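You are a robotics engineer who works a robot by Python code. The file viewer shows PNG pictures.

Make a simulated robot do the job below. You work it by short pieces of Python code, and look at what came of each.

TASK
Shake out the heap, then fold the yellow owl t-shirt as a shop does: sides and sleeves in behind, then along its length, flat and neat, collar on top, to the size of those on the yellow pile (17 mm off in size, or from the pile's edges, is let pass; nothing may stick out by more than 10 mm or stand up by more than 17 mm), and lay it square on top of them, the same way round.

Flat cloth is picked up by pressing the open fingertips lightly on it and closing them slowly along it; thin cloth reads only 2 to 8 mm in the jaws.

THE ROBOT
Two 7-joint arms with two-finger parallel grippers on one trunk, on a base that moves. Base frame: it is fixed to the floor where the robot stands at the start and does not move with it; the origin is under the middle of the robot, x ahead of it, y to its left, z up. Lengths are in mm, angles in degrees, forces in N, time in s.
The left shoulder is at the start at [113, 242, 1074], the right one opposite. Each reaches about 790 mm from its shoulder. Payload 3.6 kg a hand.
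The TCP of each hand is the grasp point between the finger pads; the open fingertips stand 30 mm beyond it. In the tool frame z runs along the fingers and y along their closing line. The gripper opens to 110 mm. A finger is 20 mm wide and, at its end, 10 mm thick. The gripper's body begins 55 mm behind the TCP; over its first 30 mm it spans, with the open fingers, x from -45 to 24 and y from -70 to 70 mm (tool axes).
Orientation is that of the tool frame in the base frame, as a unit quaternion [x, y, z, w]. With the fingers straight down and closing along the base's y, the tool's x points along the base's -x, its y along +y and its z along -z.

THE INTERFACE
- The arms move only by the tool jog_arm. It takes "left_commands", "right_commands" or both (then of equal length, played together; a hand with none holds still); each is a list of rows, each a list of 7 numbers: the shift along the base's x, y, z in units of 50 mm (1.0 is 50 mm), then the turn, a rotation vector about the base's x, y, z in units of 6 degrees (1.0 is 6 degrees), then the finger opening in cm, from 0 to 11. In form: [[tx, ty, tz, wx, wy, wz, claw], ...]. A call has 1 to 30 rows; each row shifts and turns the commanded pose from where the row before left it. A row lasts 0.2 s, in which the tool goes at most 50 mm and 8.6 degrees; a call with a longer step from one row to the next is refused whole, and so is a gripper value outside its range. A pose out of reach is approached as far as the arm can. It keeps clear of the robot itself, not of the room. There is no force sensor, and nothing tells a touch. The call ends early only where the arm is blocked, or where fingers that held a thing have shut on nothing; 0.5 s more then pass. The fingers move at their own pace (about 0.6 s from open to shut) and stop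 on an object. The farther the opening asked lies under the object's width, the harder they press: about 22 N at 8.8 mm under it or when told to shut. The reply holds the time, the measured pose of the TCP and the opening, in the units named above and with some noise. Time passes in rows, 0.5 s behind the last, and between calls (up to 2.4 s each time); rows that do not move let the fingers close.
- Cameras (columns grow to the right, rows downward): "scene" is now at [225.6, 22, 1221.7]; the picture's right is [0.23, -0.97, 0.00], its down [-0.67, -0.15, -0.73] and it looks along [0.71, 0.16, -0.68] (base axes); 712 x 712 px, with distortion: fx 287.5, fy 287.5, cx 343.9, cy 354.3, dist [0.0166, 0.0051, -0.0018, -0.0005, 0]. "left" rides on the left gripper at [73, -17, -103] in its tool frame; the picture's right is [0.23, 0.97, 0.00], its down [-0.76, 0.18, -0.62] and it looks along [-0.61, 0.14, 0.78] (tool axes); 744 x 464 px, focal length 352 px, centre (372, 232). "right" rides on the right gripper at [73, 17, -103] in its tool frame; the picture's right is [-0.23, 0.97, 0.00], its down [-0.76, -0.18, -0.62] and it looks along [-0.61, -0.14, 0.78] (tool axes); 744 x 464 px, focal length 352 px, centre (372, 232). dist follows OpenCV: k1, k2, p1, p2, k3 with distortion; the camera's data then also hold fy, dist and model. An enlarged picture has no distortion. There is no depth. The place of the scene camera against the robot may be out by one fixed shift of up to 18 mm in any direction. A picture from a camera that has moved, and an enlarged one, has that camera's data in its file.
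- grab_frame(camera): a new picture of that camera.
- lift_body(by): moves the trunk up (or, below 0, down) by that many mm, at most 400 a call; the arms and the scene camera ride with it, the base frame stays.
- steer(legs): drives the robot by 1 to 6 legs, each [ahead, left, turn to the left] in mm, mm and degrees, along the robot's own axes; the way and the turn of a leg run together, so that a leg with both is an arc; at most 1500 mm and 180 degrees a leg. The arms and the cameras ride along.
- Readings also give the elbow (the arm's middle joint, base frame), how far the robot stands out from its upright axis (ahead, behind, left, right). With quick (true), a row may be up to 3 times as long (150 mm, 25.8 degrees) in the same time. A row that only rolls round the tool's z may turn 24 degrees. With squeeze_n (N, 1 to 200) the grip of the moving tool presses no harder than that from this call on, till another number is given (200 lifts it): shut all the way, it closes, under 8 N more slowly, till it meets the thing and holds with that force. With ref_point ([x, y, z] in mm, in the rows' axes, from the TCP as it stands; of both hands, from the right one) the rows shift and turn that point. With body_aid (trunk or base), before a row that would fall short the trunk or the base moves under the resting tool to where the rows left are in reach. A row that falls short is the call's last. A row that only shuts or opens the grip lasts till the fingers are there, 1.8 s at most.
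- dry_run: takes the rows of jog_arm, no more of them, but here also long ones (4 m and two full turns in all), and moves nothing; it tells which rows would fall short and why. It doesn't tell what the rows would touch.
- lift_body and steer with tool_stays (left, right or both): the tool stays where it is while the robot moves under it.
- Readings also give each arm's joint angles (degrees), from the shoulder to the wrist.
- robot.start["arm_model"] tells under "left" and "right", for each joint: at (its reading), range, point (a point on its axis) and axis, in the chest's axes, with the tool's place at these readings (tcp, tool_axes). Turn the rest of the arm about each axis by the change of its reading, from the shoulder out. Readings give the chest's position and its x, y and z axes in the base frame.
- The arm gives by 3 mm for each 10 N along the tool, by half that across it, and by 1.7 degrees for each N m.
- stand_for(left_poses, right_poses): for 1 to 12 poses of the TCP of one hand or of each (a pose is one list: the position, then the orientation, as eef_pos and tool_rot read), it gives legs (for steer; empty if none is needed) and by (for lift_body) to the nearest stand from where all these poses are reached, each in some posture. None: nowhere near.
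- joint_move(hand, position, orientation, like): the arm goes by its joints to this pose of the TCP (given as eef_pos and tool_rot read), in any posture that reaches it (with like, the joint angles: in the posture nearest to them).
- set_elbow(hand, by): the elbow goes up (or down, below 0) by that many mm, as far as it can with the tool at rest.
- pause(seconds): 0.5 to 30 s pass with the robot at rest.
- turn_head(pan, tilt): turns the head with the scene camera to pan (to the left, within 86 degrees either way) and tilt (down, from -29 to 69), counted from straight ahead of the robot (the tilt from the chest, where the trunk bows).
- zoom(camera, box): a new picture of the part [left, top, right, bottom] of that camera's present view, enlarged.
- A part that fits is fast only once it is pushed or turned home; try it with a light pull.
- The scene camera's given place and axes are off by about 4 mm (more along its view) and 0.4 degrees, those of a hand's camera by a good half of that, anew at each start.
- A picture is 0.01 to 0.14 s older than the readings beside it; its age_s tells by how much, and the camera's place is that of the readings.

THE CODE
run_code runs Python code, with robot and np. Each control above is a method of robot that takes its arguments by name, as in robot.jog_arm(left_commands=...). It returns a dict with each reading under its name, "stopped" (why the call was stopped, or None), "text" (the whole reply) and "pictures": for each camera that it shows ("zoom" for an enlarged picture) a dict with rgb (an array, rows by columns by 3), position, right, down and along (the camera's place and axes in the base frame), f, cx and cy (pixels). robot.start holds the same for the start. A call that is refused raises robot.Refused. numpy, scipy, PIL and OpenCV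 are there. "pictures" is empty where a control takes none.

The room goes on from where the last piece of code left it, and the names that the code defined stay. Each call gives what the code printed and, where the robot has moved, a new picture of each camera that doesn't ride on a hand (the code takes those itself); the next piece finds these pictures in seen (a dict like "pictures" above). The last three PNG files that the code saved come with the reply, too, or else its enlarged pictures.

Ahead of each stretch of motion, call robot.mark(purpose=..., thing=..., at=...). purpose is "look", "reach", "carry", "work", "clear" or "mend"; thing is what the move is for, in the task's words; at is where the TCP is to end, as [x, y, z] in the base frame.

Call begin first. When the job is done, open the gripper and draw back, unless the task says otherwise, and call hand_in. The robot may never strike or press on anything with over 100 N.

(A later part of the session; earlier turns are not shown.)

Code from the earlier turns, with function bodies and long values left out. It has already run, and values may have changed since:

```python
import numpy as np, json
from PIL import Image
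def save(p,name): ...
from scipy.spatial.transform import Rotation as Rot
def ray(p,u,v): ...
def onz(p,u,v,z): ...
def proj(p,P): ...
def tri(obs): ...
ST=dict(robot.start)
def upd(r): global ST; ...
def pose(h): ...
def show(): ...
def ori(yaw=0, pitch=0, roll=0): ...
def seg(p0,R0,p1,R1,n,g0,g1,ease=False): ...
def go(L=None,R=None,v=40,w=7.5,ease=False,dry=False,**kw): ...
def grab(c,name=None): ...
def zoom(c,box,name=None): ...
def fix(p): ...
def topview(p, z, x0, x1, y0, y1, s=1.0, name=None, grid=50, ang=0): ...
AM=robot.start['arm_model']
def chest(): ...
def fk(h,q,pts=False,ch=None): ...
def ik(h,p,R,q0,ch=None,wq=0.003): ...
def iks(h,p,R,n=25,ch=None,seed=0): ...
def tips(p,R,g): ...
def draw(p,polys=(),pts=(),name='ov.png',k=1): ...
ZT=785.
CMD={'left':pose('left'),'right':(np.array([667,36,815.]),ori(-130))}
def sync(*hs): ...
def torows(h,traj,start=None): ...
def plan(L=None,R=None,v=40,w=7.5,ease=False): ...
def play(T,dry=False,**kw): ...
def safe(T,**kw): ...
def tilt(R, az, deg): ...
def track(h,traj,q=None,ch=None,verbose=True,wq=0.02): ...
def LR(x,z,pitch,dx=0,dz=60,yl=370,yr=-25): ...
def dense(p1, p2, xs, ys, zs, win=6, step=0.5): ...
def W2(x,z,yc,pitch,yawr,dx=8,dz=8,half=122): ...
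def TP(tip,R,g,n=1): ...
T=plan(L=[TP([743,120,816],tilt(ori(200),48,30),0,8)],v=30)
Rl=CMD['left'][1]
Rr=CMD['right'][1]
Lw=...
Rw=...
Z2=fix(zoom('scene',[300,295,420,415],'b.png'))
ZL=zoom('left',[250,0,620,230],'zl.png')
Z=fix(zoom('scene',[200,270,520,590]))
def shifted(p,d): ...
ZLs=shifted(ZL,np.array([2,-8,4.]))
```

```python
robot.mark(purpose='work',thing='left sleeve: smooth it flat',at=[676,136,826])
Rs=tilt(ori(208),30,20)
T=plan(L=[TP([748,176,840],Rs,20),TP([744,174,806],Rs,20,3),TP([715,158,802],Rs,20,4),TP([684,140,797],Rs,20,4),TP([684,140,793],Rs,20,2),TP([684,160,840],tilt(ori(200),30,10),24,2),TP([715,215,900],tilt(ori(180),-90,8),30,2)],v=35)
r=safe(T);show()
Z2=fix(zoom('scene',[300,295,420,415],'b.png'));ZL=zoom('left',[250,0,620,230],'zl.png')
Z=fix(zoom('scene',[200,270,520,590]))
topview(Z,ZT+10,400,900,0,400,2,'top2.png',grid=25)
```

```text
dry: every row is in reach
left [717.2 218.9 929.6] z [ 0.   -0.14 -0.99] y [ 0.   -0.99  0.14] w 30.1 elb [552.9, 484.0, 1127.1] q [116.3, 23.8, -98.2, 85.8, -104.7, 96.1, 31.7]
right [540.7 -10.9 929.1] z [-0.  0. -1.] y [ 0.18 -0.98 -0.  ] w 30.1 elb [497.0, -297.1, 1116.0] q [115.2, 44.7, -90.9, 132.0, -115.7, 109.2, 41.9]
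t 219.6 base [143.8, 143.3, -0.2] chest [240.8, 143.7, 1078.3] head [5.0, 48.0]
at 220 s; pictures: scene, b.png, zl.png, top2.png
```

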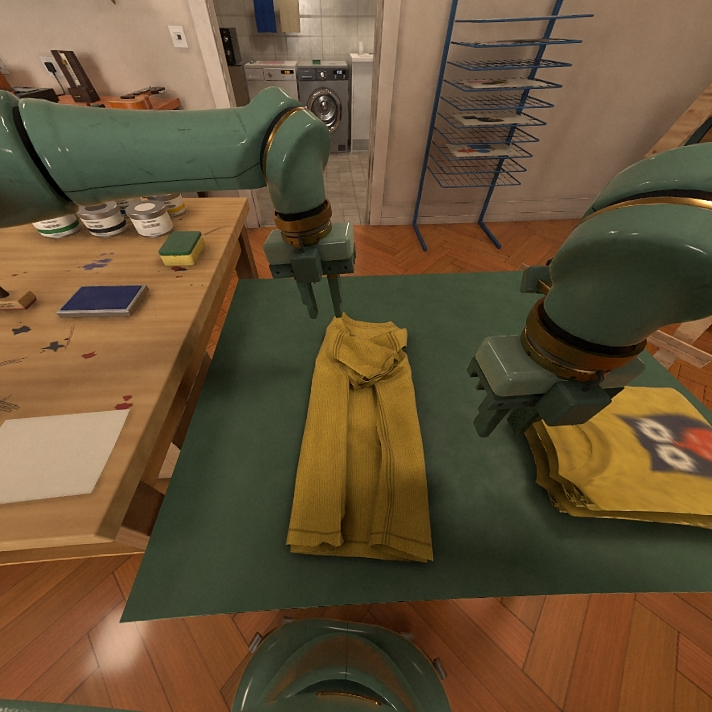

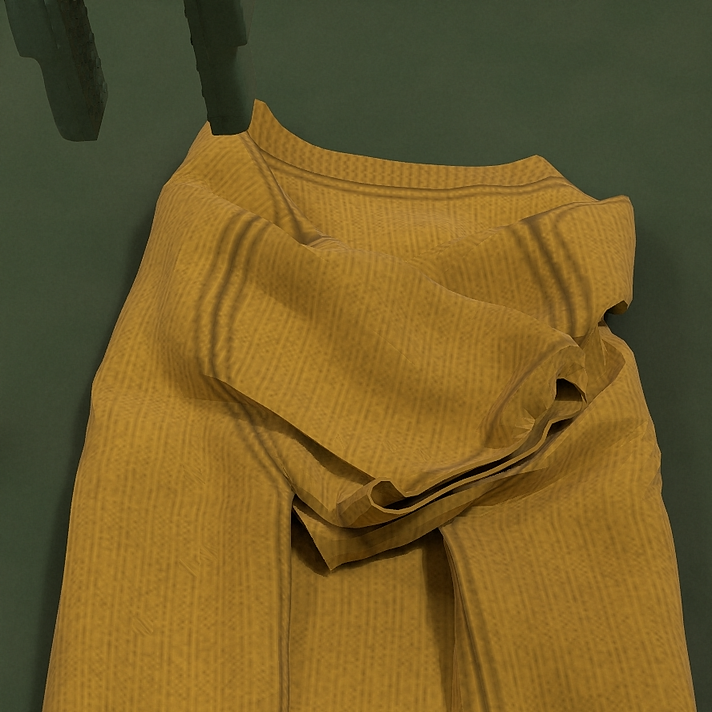

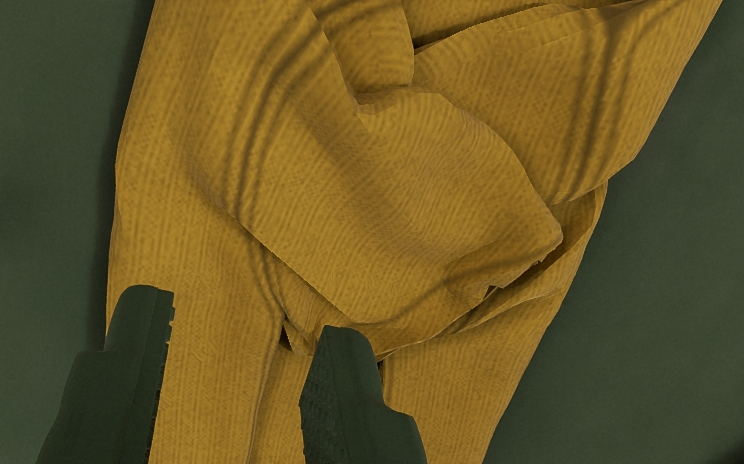

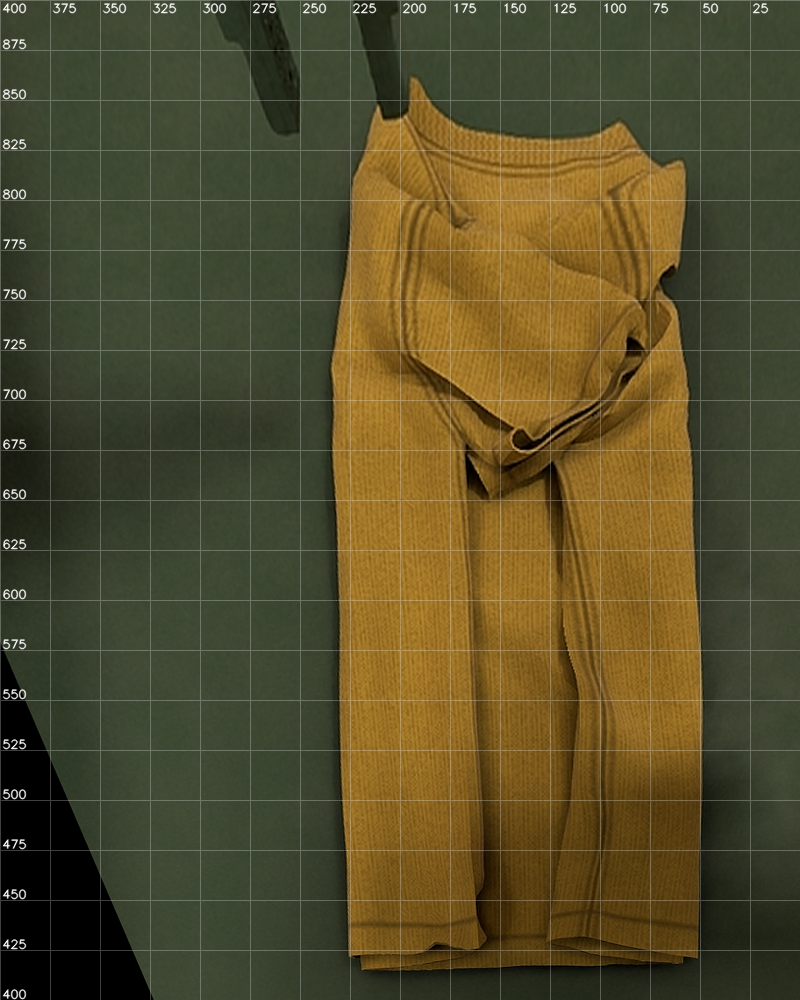

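```python
Z2_old=Z2;ZL_old=ZL
robot.mark(purpose='work',thing='shoulder folds: press flat',at=[783,152,816])
Rs=ori(182)
T=plan(L=[TP([783,153,840],Rs,110),TP([783,153,800],Rs,110,2),TP([783,153,786],Rs,110,3),TP([783,153,786],Rs,110,3),TP([770,153,835],Rs,110,2),TP([738,153,835],Rs,110,2),TP([735,153,800],Rs,110,2),TP([735,153,787],Rs,110,3),TP([735,153,787],Rs,110,3),TP([730,160,845],Rs,110,2),TP([715,215,900],tilt(ori(180),-90,8),60,2)],v=35)
r=safe(T);show()
Z2=fix(zoom('scene',[300,295,420,415],'b.png'));ZL=zoom('left',[250,0,620,230],'zl.png')
Z=fix(zoom('scene',[200,270,520,590]))
topview(Z,ZT+10,400,900,0,400,2,'top2.png',grid=25)
```

```text
dry: every row is in reach
left [717.3 219.6 929.7] z [ 0.01 -0.14 -0.99] y [-0.   -0.99  0.14] w 59.8 elb [552.0, 485.0, 1128.7] q [116.7, 24.0, -98.7, 86.3, -104.2, 95.2, 32.1]
right [541.1 -11.  928.6] z [-0.  0. -1.] y [ 0.18 -0.98 -0.  ] w 30.1 elb [497.1, -297.0, 1115.0] q [115.2, 44.7, -90.9, 132.0, -115.7, 109.1, 41.8]
t 225.9 base [143.8, 143.3, -0.2] chest [240.8, 143.8, 1078.3] head [5.0, 48.0]
at 226 s; pictures: scene, b.png, zl.png, top2.png
```

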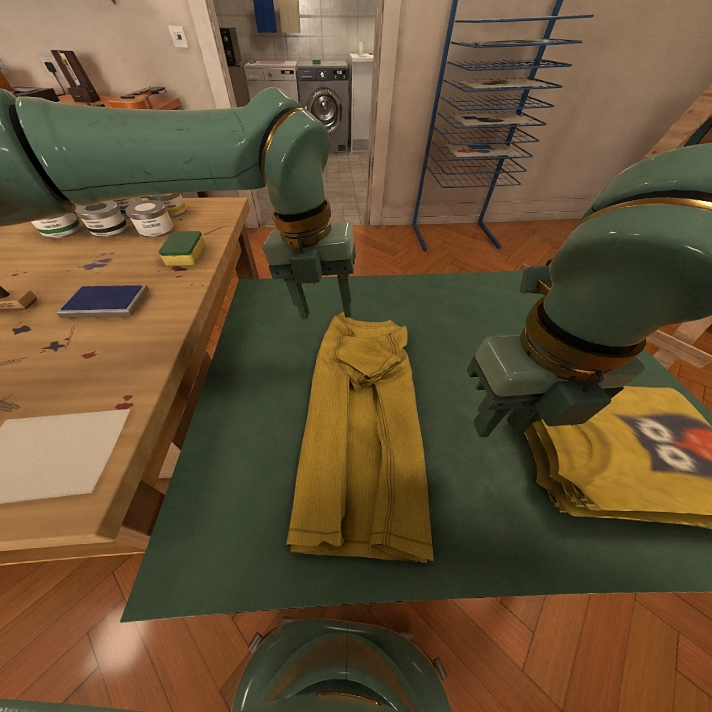

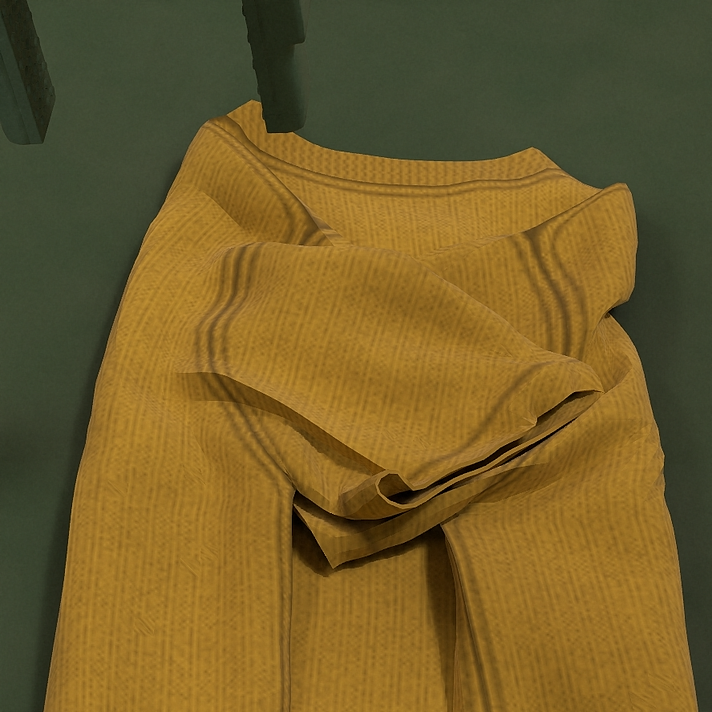

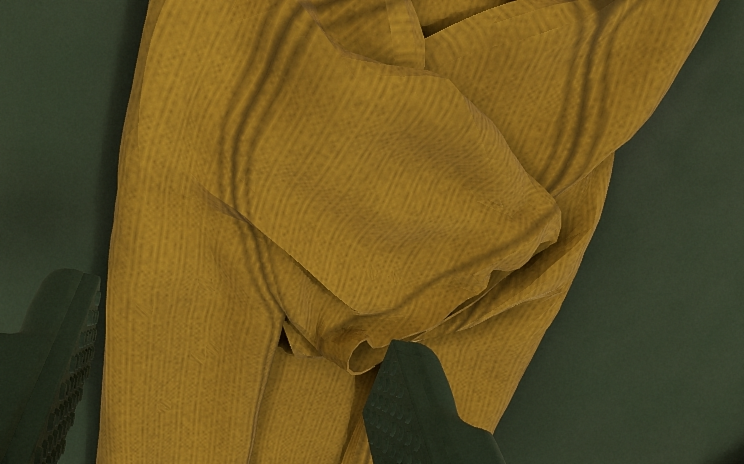

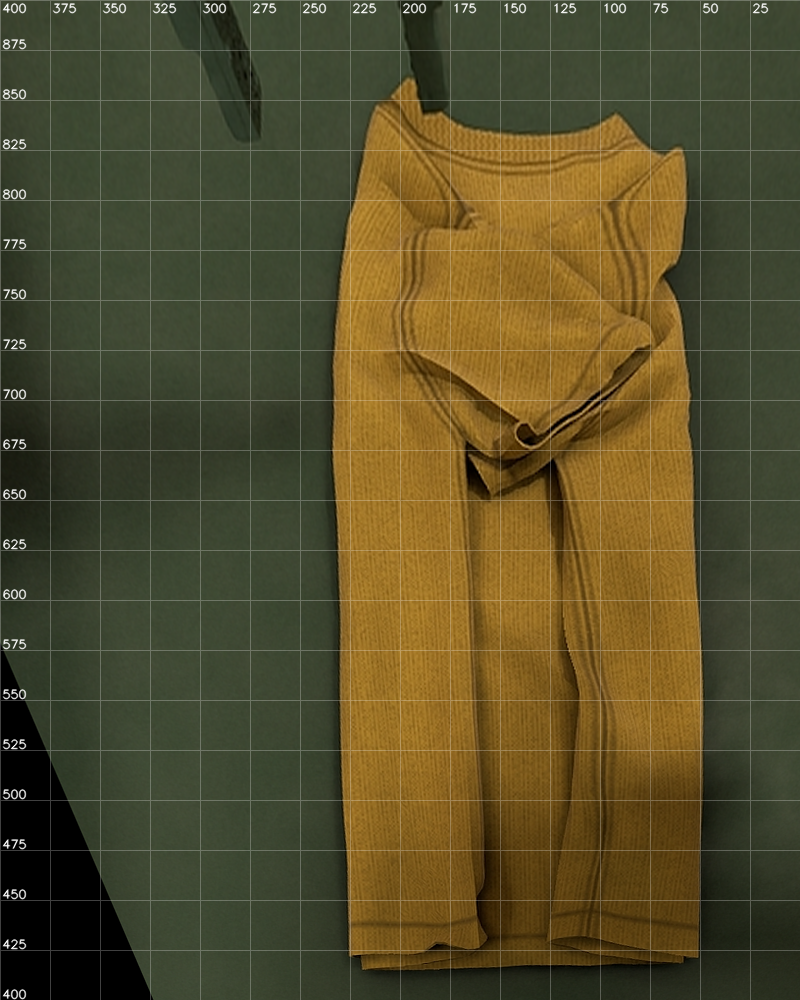

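```python
ZLs=shifted(ZL,np.array([2,-8,4.]))
for n,a,b in[('armpit',(282,316),(293,490)),('under end',(358,345),(388,478)),('cuff top',(555,240),(603,392)),('crease at seam',(240,215),(220,375)),('L armhole top',(300,5),(238,246)),('R sh',(590,3),(525,234))]:
    print(n,tri([(ZLs,*a),(Z2,*b)]))
ZLo=shifted(ZL_old,np.array([2,-8,4.]))
for n,a,b in[('armpit',(281,316),(292,492)),('crease at seam',(243,228),(215,377)),('L armhole top',(330,35),(255,218))]:
    print('old',n,tri([(ZLo,*a),(Z2_old,*b)]))
```

```text
armpit (array([677.5, 166.7, 797.4]), [0.5, 0.5])
under end (array([675.7, 138.5, 808.8]), [0.8, 0.8])
cuff top (array([724. ,  72.2, 797.8]), [0.2, 0.2])
crease at seam (array([714.7, 192.5, 805. ]), [0.4, 0.4])
L armhole top (array([774.6, 190.5, 803.8]), [2.3, 2.3])
R sh (array([794.6,  96.6, 795.6]), [1.5, 1.5])
old armpit (array([676.6, 166.9, 797.5]), [0.4, 0.4])
old crease at seam (array([710.9, 192.3, 808.7]), [1.4, 1.4])
old L armhole top (array([770.4, 184.4, 821.1]), [2.1, 2.1])
at 226 s; pictures: none, as the robot has not moved
```

```python
for pit in(5,0,-5,-10):
    for h,y,yw in(('left',207,270),('right',70,-270),('left',207,90),('right',70,-90)):
        p,R,_,_=TP([426,y,784],tilt(ori(yw),0,pit),0)
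        s=[(round(m),q.round()) for m,q,e in iks(h,p,R,10) if q[4]<0 and q[5]>0][:1]
        print(pit,h,yw,s)
for pit in(0,-10,-15):
    for h,y,yw in(('left',213,270),('right',76,-270)):
        p,R,_,_=TP([815,y,805],tilt(ori(yw),0,pit),0)
        s=[(round(m),q.round()) for m,q,e in iks(h,p,R,10) if q[4]<0 and q[5]>0][:1]
        print('far',pit,h,yw,s)
```

```text
5 left 270 [(0, array([  82.,   19.,  -91.,  144., -164.,  133.,  163.]))]
5 right -270 []
5 left 90 [(0, array([  93.,   18., -100.,  144., -151.,  116.,   -2.]))]
5 right -90 []
0 left 270 [(2, array([ 117.,   13., -116.,  142., -124.,   78., -164.]))]
0 right -270 [(1, array([ 117.,   15., -117.,  143., -124.,   78., -165.]))]
0 left 90 [(2, array([  98.,   20., -102.,  142., -139.,  105.,    0.]))]
0 right -90 [(1, array([  85.,   23.,  -92.,  143., -151.,  122.,  -14.]))]
-5 left 270 [(2, array([ 117.,   15., -116.,  139., -117.,   75., -170.]))]
-5 right -270 [(1, array([ 117.,   17., -117.,  140., -117.,   76., -171.]))]
-5 left 90 [(5, array([  88.,   23.,  -93.,  139., -141.,  114.,  -11.]))]
-5 right -90 [(4, array([  81.,   25.,  -87.,  140., -148.,  124.,  -20.]))]
-10 left 270 [(1, array([  67.,   22.,  -74.,  136., -163.,  145.,  140.]))]
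-10 right -270 [(4, array([  69.,   24.,  -75.,  137., -160.,  141.,  142.]))]
-10 left 90 [(8, array([  89.,   24.,  -93.,  136., -134.,  110.,  -14.]))]
-10 right -90 [(7, array([  88.,   26.,  -92.,  137., -134.,  111.,  -15.]))]
far 0 left 270 [(18, array([ 113.,   -2., -129.,   41.,  -78.,   86.,   99.]))]
far 0 right -270 [(17, array([ 113.,   -3., -130.,   39.,  -77.,   86.,   99.]))]
far -10 left 270 []
far -10 right -270 []
far -15 left 270 []
far -15 right -270 []
at 226 s; pictures: none, as the robot has not moved
```

```python
def chs(dx=0,dy=0,dh=0):
    c,C=chest();b=np.array([*ST['robot x, y, heading'][:2],0]);Rz=Rot.from_euler('z',dh,degrees=True).as_matrix()
    return Rz@(c-b)+b+[dx,dy,0],Rz@C
def famA(h,p,R,ch,q7=None):
    best=None
    for q0 in([100,20,-95,90,-120,100,60],[100,20,-95,120,-130,105,-60],[100,20,-95,120,-130,105,140]):
        q,e=ik(h,np.array(p,float),R,q0,ch,0.01)
        if e<1 and q[4]<0 and q[5]>0:
            lo,hi=np.array(AM[h]['range']).T;m=np.minimum(q-lo,hi-q).min()
            if best is None or m>best[0]:best=(round(m),q.round().astype(int).tolist(),fk(h,q,True,ch)[2][3].round().tolist())
    return best
def HL(pit,ln=9): return tilt(tilt(ori(270),-90,ln),0,pit)
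def HR(pit,ln=9): return tilt(tilt(ori(-90),90,ln),0,pit)
for dx in(-90,-130):
    for x,z,pit in((426,784,5),(480,880,0),(560,960,0)):
        print(dx,x,famA('left',TP([x,207,z],HL(pit),0)[0],HL(pit),chs(dx)),famA('right',TP([x,70,z],HR(pit),0)[0],HR(pit),chs(dx)))
for dx in(0,25):
    for x,z,pit in((650,960,0),(760,880,-10),(810,805,-10),(810,805,-5),(830,785,-5)):
        print(dx,x,pit,famA('left',TP([x,213,z],HL(pit),0)[0],HL(pit),chs(dx)),famA('right',TP([x-10,76,z],HR(pit),0)[0],HR(pit),chs(dx)))
```

```text
-90 426 (9, [91, 33, -92, 135, -144, 100, 161], [439.0, 529.0, 1002.0]) (9, [112, 31, -113, 135, -130, 76, -4], [450.0, -235.0, 1095.0])
-90 480 (22, [94, 31, -73, 122, -132, 117, 140], [449.0, 520.0, 1027.0]) (21, [117, 34, -98, 123, -108, 89, -29], [438.0, -250.0, 1124.0])
-90 560 (43, [113, 28, -81, 101, -115, 113, 128], [456.0, 505.0, 1117.0]) (43, [121, 30, -91, 101, -105, 103, -50], [443.0, -228.0, 1150.0])
-130 426 (17, [92, 33, -91, 127, -140, 97, 155], [400.0, 531.0, 1009.0]) (16, [119, 28, -120, 128, -120, 65, -7], [410.0, -224.0, 1129.0])
-130 480 (31, [96, 30, -75, 113, -130, 115, 134], [412.0, 516.0, 1036.0]) (30, [116, 33, -98, 114, -108, 90, -37], [403.0, -243.0, 1120.0])
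-130 560 (48, [114, 25, -83, 90, -115, 113, 120], [422.0, 490.0, 1121.0]) (49, [121, 26, -93, 91, -105, 104, -58], [411.0, -211.0, 1151.0])
0 650 0 (43, [109, 28, -76, 101, -121, 119, 125], [548.0, 507.0, 1100.0]) (41, [121, 29, -90, 103, -105, 103, -48], [534.0, -227.0, 1150.0])
0 760 -10 (36, [107, 13, -89, 57, -114, 114, 98], [571.0, 427.0, 1082.0]) (37, [106, 14, -87, 61, -115, 114, -80], [568.0, -147.0, 1078.0])
0 810 -10 None (22, [101, -1, -96, 26, -108, 107, -97], [569.0, -63.0, 1049.0])
0 810 -5 (27, [99, 4, -88, 37, -117, 103, 90], [572.0, 379.0, 1043.0]) (30, [99, 7, -87, 43, -118, 103, -86], [570.0, -106.0, 1040.0])
0 830 -5 None (18, [99, -4, -93, 20, -111, 101, -98], [566.0, -49.0, 1036.0])
25 650 0 (37, [108, 29, -74, 107, -121, 120, 129], [570.0, 513.0, 1095.0]) (35, [121, 31, -90, 109, -104, 102, -43], [555.0, -234.0, 1152.0])
25 760 -10 (41, [106, 18, -88, 68, -114, 112, 105], [592.0, 450.0, 1080.0]) (41, [111, 18, -95, 71, -104, 106, -71], [588.0, -168.0, 1100.0])
25 810 -10 (29, [99, 6, -89, 42, -116, 108, 91], [597.0, 390.0, 1042.0]) (31, [102, 8, -96, 47, -106, 103, -84], [596.0, -114.0, 1053.0])
25 810 -5 (34, [99, 11, -88, 53, -117, 102, 100], [595.0, 417.0, 1040.0]) (35, [103, 12, -97, 57, -107, 96, -76], [594.0, -138.0, 1057.0])
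25 830 -5 (28, [97, 5, -88, 39, -117, 101, 92], [596.0, 385.0, 1031.0]) (30, [100, 7, -96, 45, -107, 96, -83], [595.0, -110.0, 1043.0])
at 226 s; pictures: none, as the robot has not moved
```

```python
robot.mark(purpose='reach',thing='hem of the t-shirt',at=[427,208,815])
r=upd(robot.steer(legs=[[-110,0,0]]));sync();show()
T=plan(L=[TP([520,215,890],tilt(ori(225),-90,8),40),TP([427,207,835],HL(6),36)],R=[TP([430,20,880],tilt(ori(-130),90,5),36),TP([427,71,835],HR(6),36)],v=40)
r=safe(T);show()
PL=grab('left');PR=grab('right')
Image.fromarray(np.vstack([PL['rgb'],PR['rgb']])).save('hands.png')
a=topview(PL,790,370,500,140,280,4,grid=20);b=topview(PR,790,370,500,0,140,4,grid=20)
Image.fromarray(np.hstack([a,b])).save('t2.png')
Z=fix(zoom('scene',[250,350,490,590]));draw(Z,list(tips(*pose('left'),36))+list(tips(*pose('right'),36)),[],'a.png')
```

```text
left [606.3 218.7 929. ] z [ 0.   -0.14 -0.99] y [-0.   -0.99  0.14] w 59.8 elb [441.1, 484.2, 1129.0] q [116.7, 23.9, -98.8, 86.1, -104.2, 95.3, 32.0]
right [429.9 -11.3 928.5] z [-0.  0. -1.] y [ 0.17 -0.98 -0.  ] w 30.1 elb [385.0, -297.0, 1115.1] q [115.2, 44.7, -90.9, 132.0, -115.7, 109.1, 41.8]
t 227.6 base [34.4, 145.2, -0.1] chest [129.7, 143.9, 1078.5] head [5.0, 48.0]
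dry: every row is in reach
left [423.3 212.2 865.4] z [ 0.11 -0.16 -0.98] y [0.99 0.   0.11] w 36.9 elb [426.2, 532.2, 1056.1] q [101.6, 33.4, -91.2, 133.4, -132.0, 98.0, 160.6]
right [423.3  67.1 864.4] z [ 0.1   0.16 -0.98] y [0.99 0.   0.11] w 36.0 elb [421.0, -247.9, 1095.0] q [110.6, 33.7, -100.4, 133.7, -125.1, 87.8, -15.2]
t 230.6 base [34.6, 145.2, -0.1] chest [129.4, 144.2, 1078.6] head [5.0, 48.0]
at 231 s; pictures: scene, hands.png, t2.png, a.png
```

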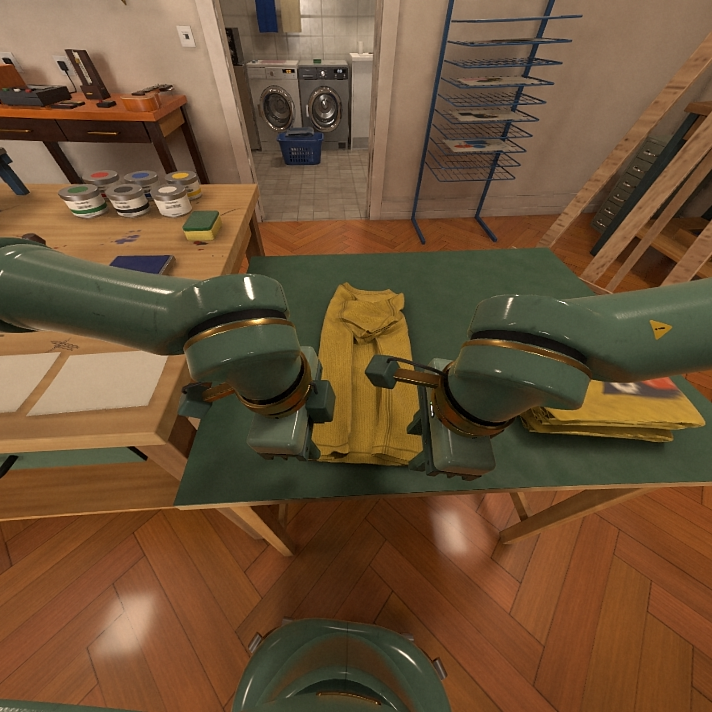

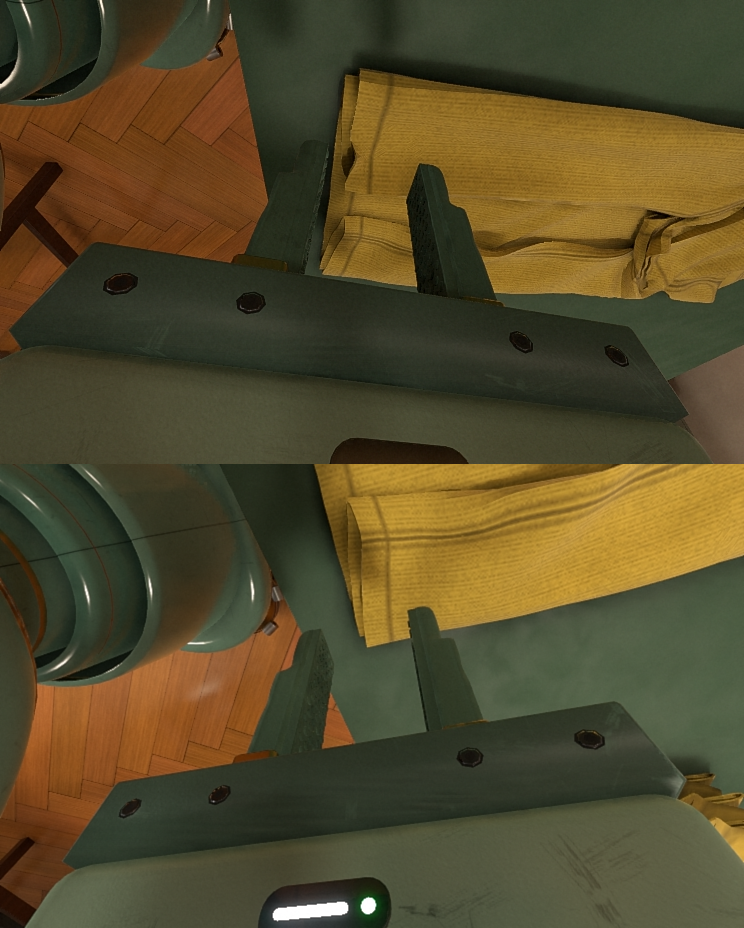

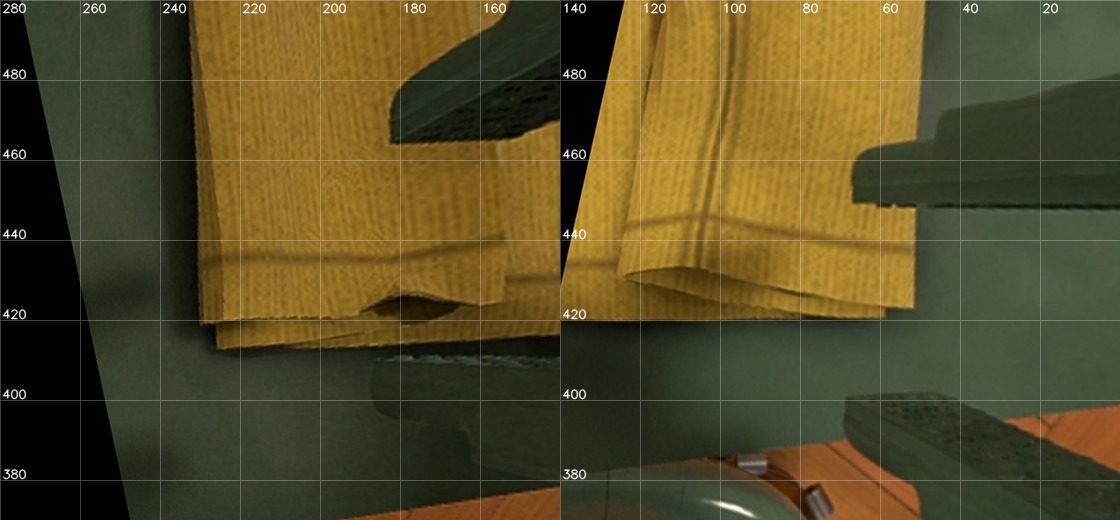

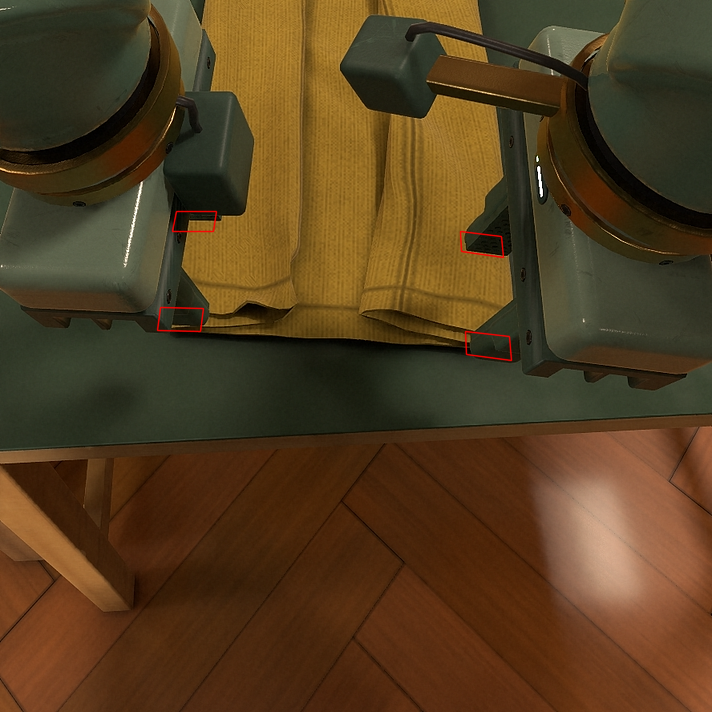

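```python
T=plan(L=[TP([423,210,806],HL(6),38,2),TP([423,210,785.5],HL(6),38,3),TP([430,210,783],HL(6),0,6),(None,None,0,1)],
       R=[TP([430,73,806],HR(6),38),TP([430,73,786],HR(6),38),TP([437,73,783.5],HR(6),0),(None,None,0,1)],v=35)
r=safe(T);show();print(CMD['left'][0],CMD['right'][0])
if min(ST['left_width'],ST['right_width'])>3:
    robot.mark(purpose='work',thing='t-shirt: fold along its length',at=[810,213,840])
    r=safe(plan(L=[TP([448,210,830],HL(5),0,3)],R=[TP([453,73,830],HR(5),0)],v=30));show()
PL=grab('left');PR=grab('right')
Image.fromarray(np.vstack([PL['rgb'],PR['rgb']])).save('hands.png')
Z=fix(zoom('scene',[270,330,470,530],'a.png'))
```

```text
dry: every row is in reach
right off target by [-1.8  0.4  3. ]
left [425.7 215.5 814.4] z [ 0.1  -0.16 -0.98] y [ 0.99 -0.    0.1 ] w 2.5 elb [422.0, 534.1, 1029.1] q [96.6, 33.8, -97.2, 131.2, -138.1, 92.5, 161.3]
right [432.1  68.7 816. ] z [ 0.11  0.16 -0.98] y [0.99 0.   0.11] w 6.8 elb [422.9, -245.0, 1064.1] q [104.8, 32.9, -105.0, 130.2, -132.0, 83.5, -14.5]
t 233.0 base [34.6, 145.2, -0.1] chest [128.4, 143.9, 1078.8] head [5.0, 48.0]
[426.90275367 214.69303395 812.46833042] [433.90275367  68.30696605 812.96833042]
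at 233 s; pictures: scene, hands.png, a.png
```

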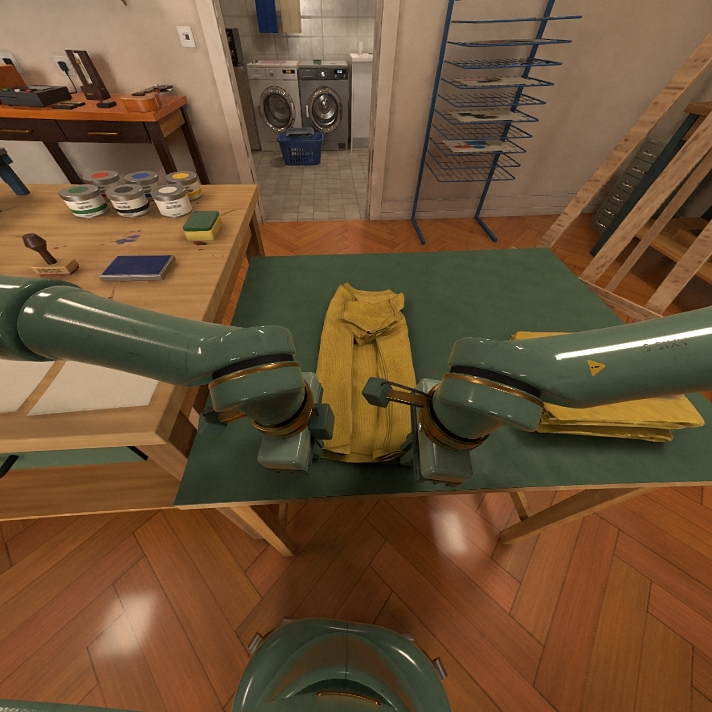

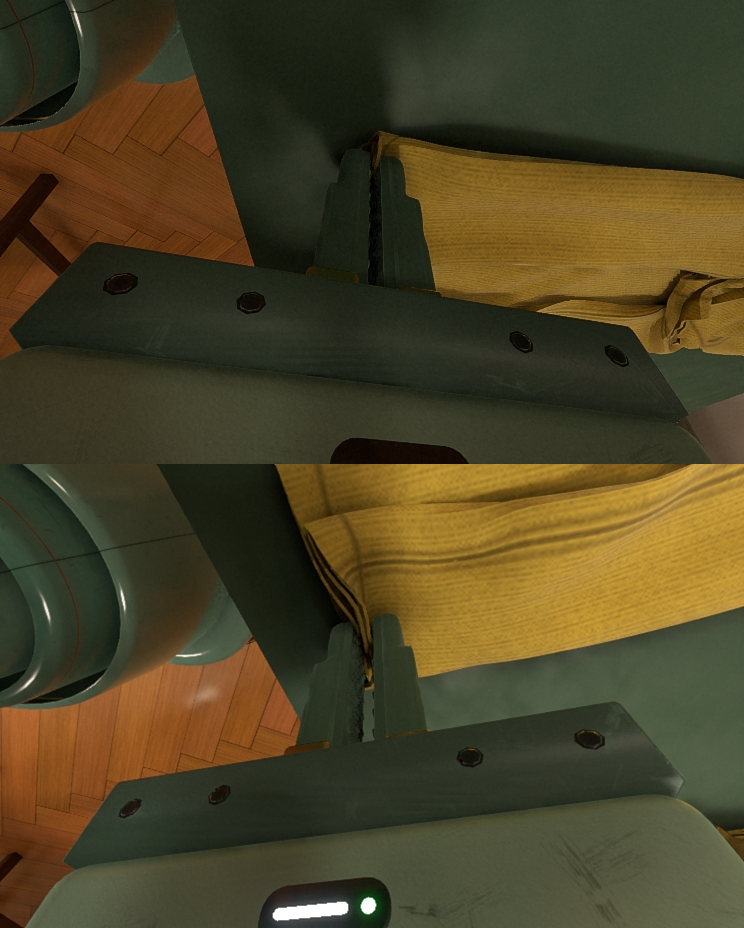

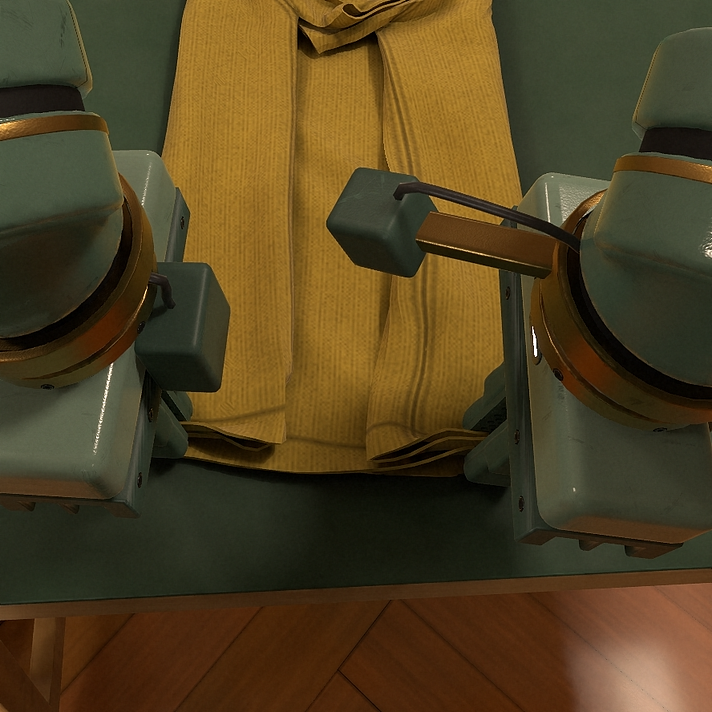

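```python
ZL=zoom('left',[310,100,450,190],'zl.png');Z=fix(zoom('scene',[305,425,365,485],'a.png'))
```

```text
at 233 s; pictures: zl.png, a.png
```

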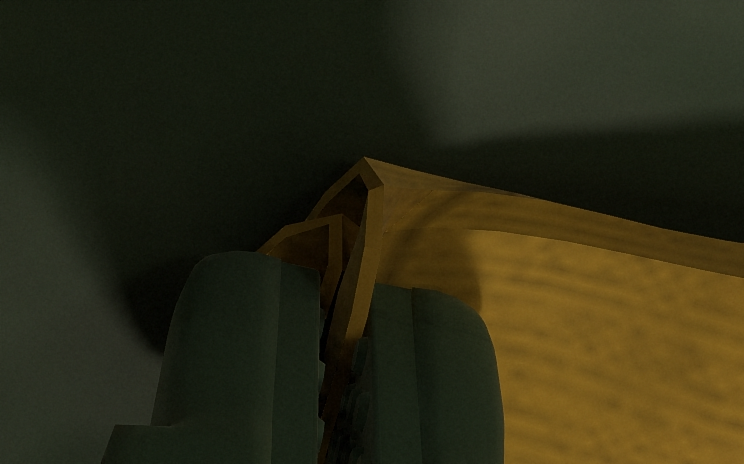

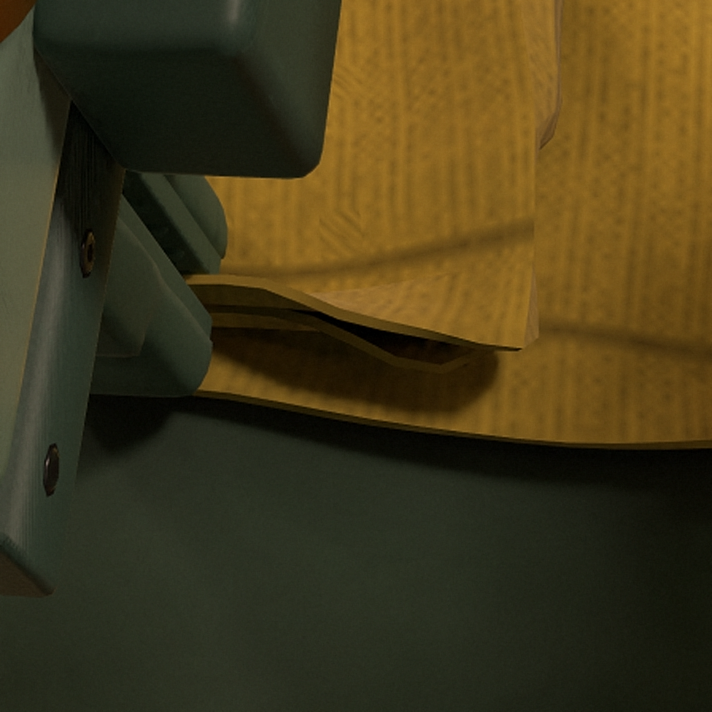

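```python
robot.mark(purpose='work',thing='t-shirt: fold along its length',at=[812,218,841])
r=safe(plan(L=[TP([446,211,825],HL(5),0,3),TP([500,212,900],HL(3),0),TP([562,213,945],HL(0),0)],R=[TP([451,73,825],HR(5),0),TP([502,74,898],HR(3),0),TP([561,75,940],HR(0),0)],v=30));show()
Z=fix(zoom('scene',[250,220,490,460],'a.png'))
if min(ST['left_width'],ST['right_width'])>1.5:
    r=upd(robot.steer(legs=[[130,0,0]]));print(r['text']);sync();show()
    Z=fix(zoom('scene',[220,220,520,520],'b.png'))
```

```text
dry: every row is in reach
left [562.5 218.2 976.1] z [ 0.   -0.16 -0.99] y [ 1.  0. -0.] w 2.5 elb [434.0, 505.0, 1125.2] q [115.1, 28.0, -86.8, 96.3, -111.2, 107.0, 125.7]
right [560.3  70.1 969.3] z [ 0.    0.16 -0.99] y [ 1. -0.  0.] w 3.7 elb [427.0, -217.1, 1149.0] q [120.8, 27.4, -95.5, 96.8, -102.8, 98.2, -51.7]
t 235.5 base [34.6, 145.2, -0.1] chest [129.7, 144.3, 1078.4] head [5.0, 48.0]
t: 238.8
left_eef_pos: [690.4, 215.6, 975.6]
left_tool_rot: [0.706, 0.704, -0.056, 0.057]
left_width: 2.5
left_joint angles: [115.1, 28.0, -86.9, 96.5, -111.3, 106.9, 125.6]
left_elbow: [564.0, 503.1, 1124.9]
right_eef_pos: [687.7, 67.8, 969.2]
right_tool_rot: [0.707, 0.703, 0.058, -0.054]
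right_width: 3.7
right_joint angles: [120.8, 27.5, -95.5, 96.9, -102.9, 98.1, -51.6]
right_elbow: [554.1, -219.1, 1148.8]
trunk travel left (down, up): [-192.0, 571.0]
robot x, y, heading: [162.4, 148.4, -0.8]
stands out: [580.0, 280.0, 420.0, 420.0]
chest position: [257.4, 143.1, 1078.3]
chest axes: [[0.9652, -0.0078, -0.2613], [0.008, 1.0, -0.0001], [0.2613, -0.0021, 0.9653]]
head pan, tilt: [5.0, 48.0]
left [690.4 215.6 975.6] z [ 0.   -0.16 -0.99] y [ 1. -0.  0.] w 2.5 elb [564.0, 503.1, 1124.9] q [115.1, 28.0, -86.9, 96.5, -111.3, 106.9, 125.6]
right [687.7  67.8 969.2] z [ 0.01  0.16 -0.99] y [ 1.   -0.01  0.01] w 3.7 elb [554.1, -219.1, 1148.8] q [120.8, 27.5, -95.5, 96.9, -102.9, 98.1, -51.6]
t 238.8 base [162.4, 148.4, -0.8] chest [257.4, 143.1, 1078.3] head [5.0, 48.0]
at 239 s; pictures: scene, a.png, b.png
```

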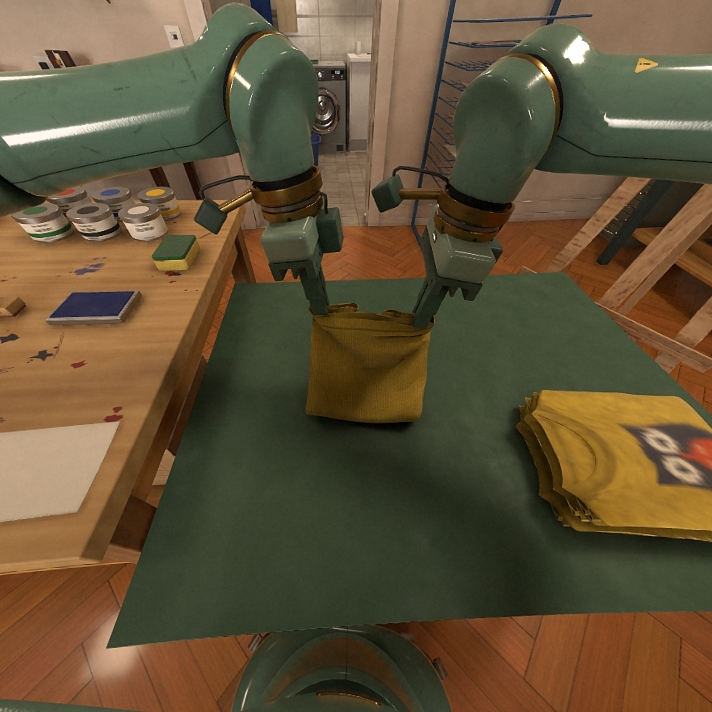

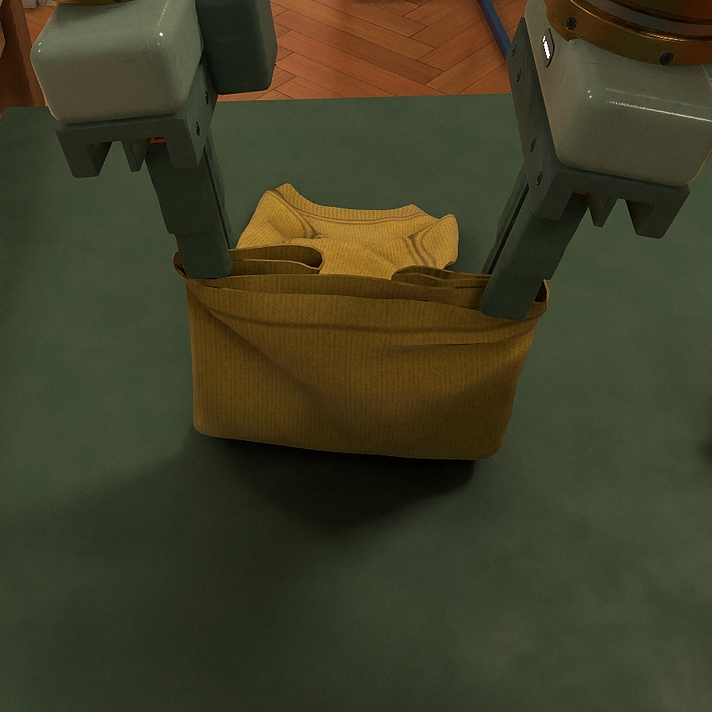

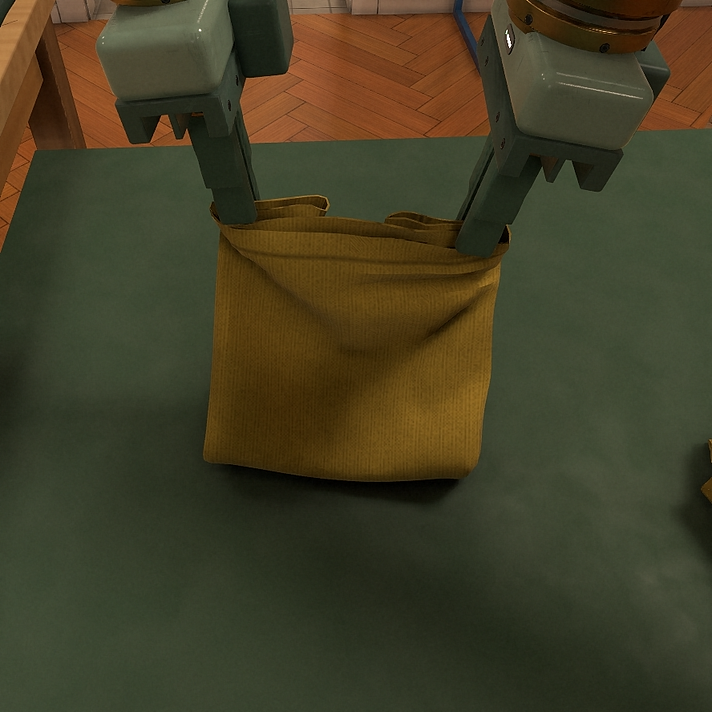

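```python
r=safe(plan(L=[TP([750,214,895],HL(-4),0),TP([792,214,845],HL(-8),0,3),TP([810,214,812],HL(-10),0,3)],R=[TP([746,75,893],HR(-4),0),TP([786,75,845],HR(-8),0),TP([803,75,812],HR(-10),0)],v=30));show()
Z=fix(zoom('scene',[260,260,480,480],'a.png'))
topview(Z,ZT+18,580,900,0,300,2.5,'top2.png',grid=25)
PL=grab('left');PR=grab('right')
Image.fromarray(np.vstack([PL['rgb'],PR['rgb']])).save('hands.png')
```

```text
dry: every row is in reach
left [815.1 218.5 840.8] z [-0.17 -0.16 -0.97] y [ 0.98 -0.   -0.17] w 2.5 elb [591.0, 380.0, 1055.0] q [102.4, 5.0, -96.2, 37.7, -107.1, 105.8, 89.3]
right [807.4  69.9 841.5] z [-0.17  0.16 -0.97] y [ 0.98  0.   -0.18] w 3.7 elb [588.0, -97.1, 1066.1] q [105.1, 4.3, -103.9, 39.8, -97.7, 101.8, -88.5]
t 241.4 base [162.2, 148.4, -0.8] chest [257.7, 143.0, 1078.3] head [5.0, 48.0]
at 242 s; pictures: scene, a.png, top2.png, hands.png
```

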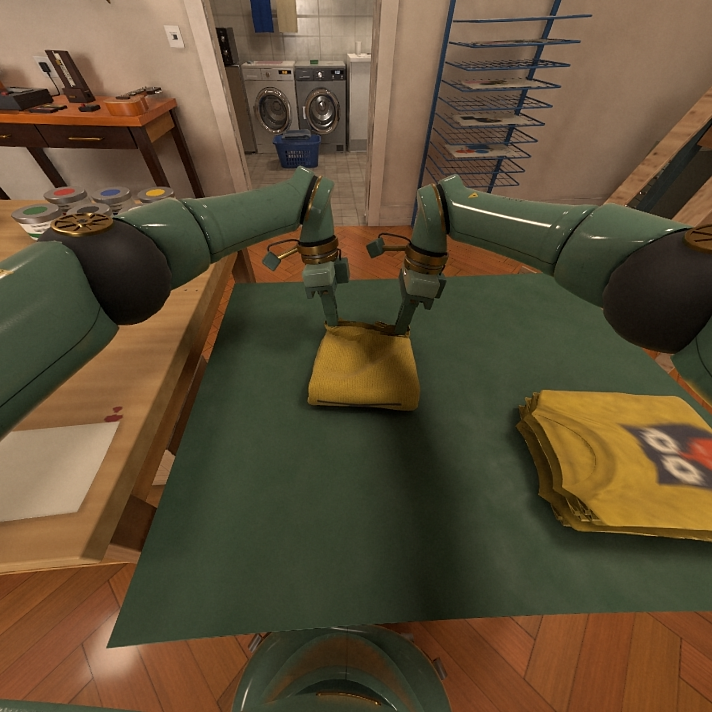

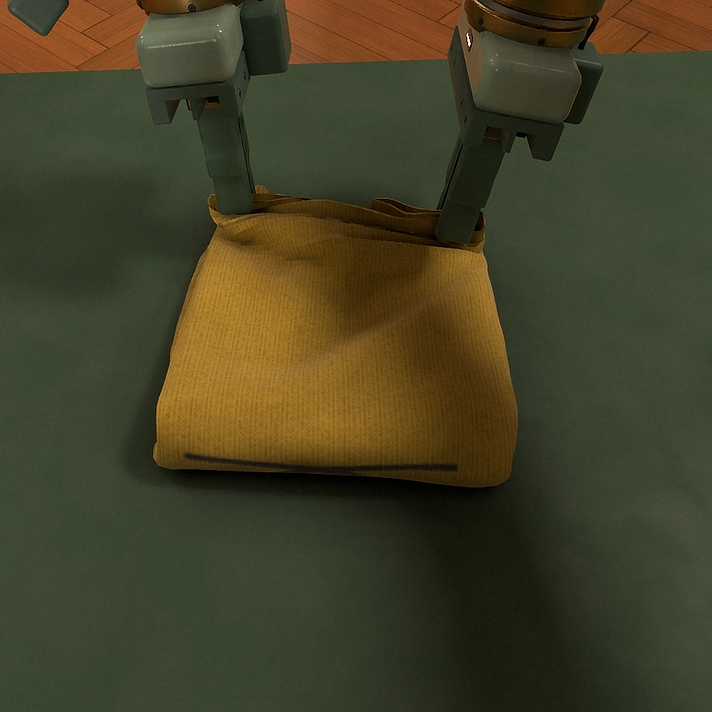

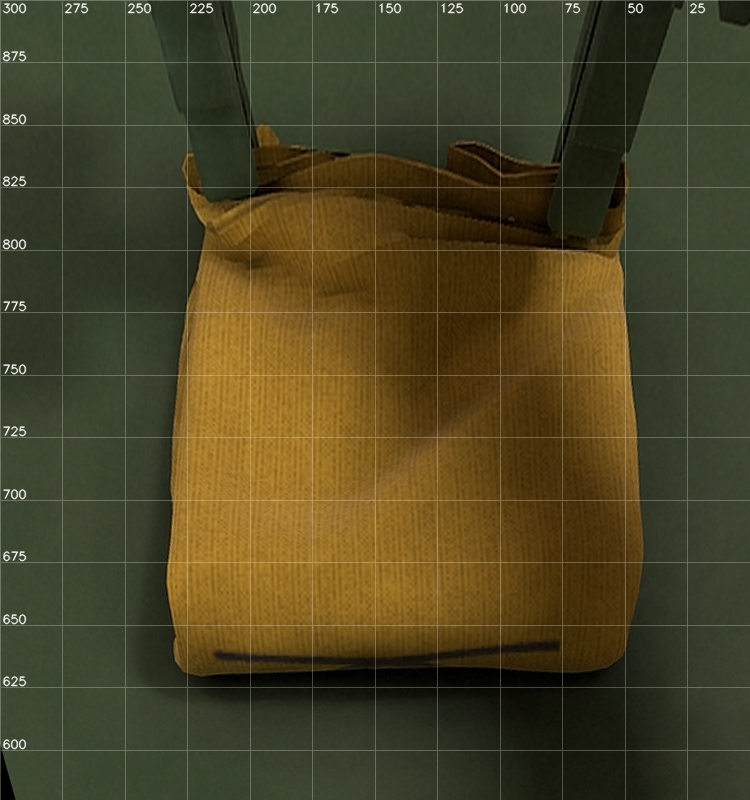

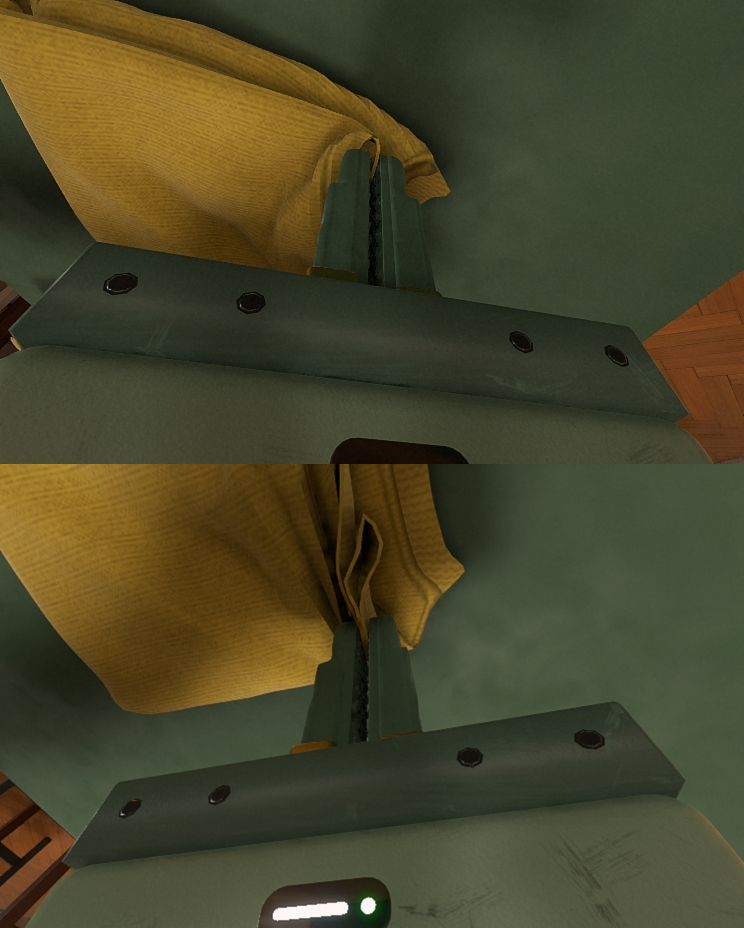

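```python
Z=fix(zoom('scene',[315,290,420,395],'a.png'));ZR=zoom('right',[230,0,510,200],'zr.png');ZL=zoom('left',[230,70,510,270],'zl.png')
```

```text
at 242 s; pictures: a.png, zr.png, zl.png
```

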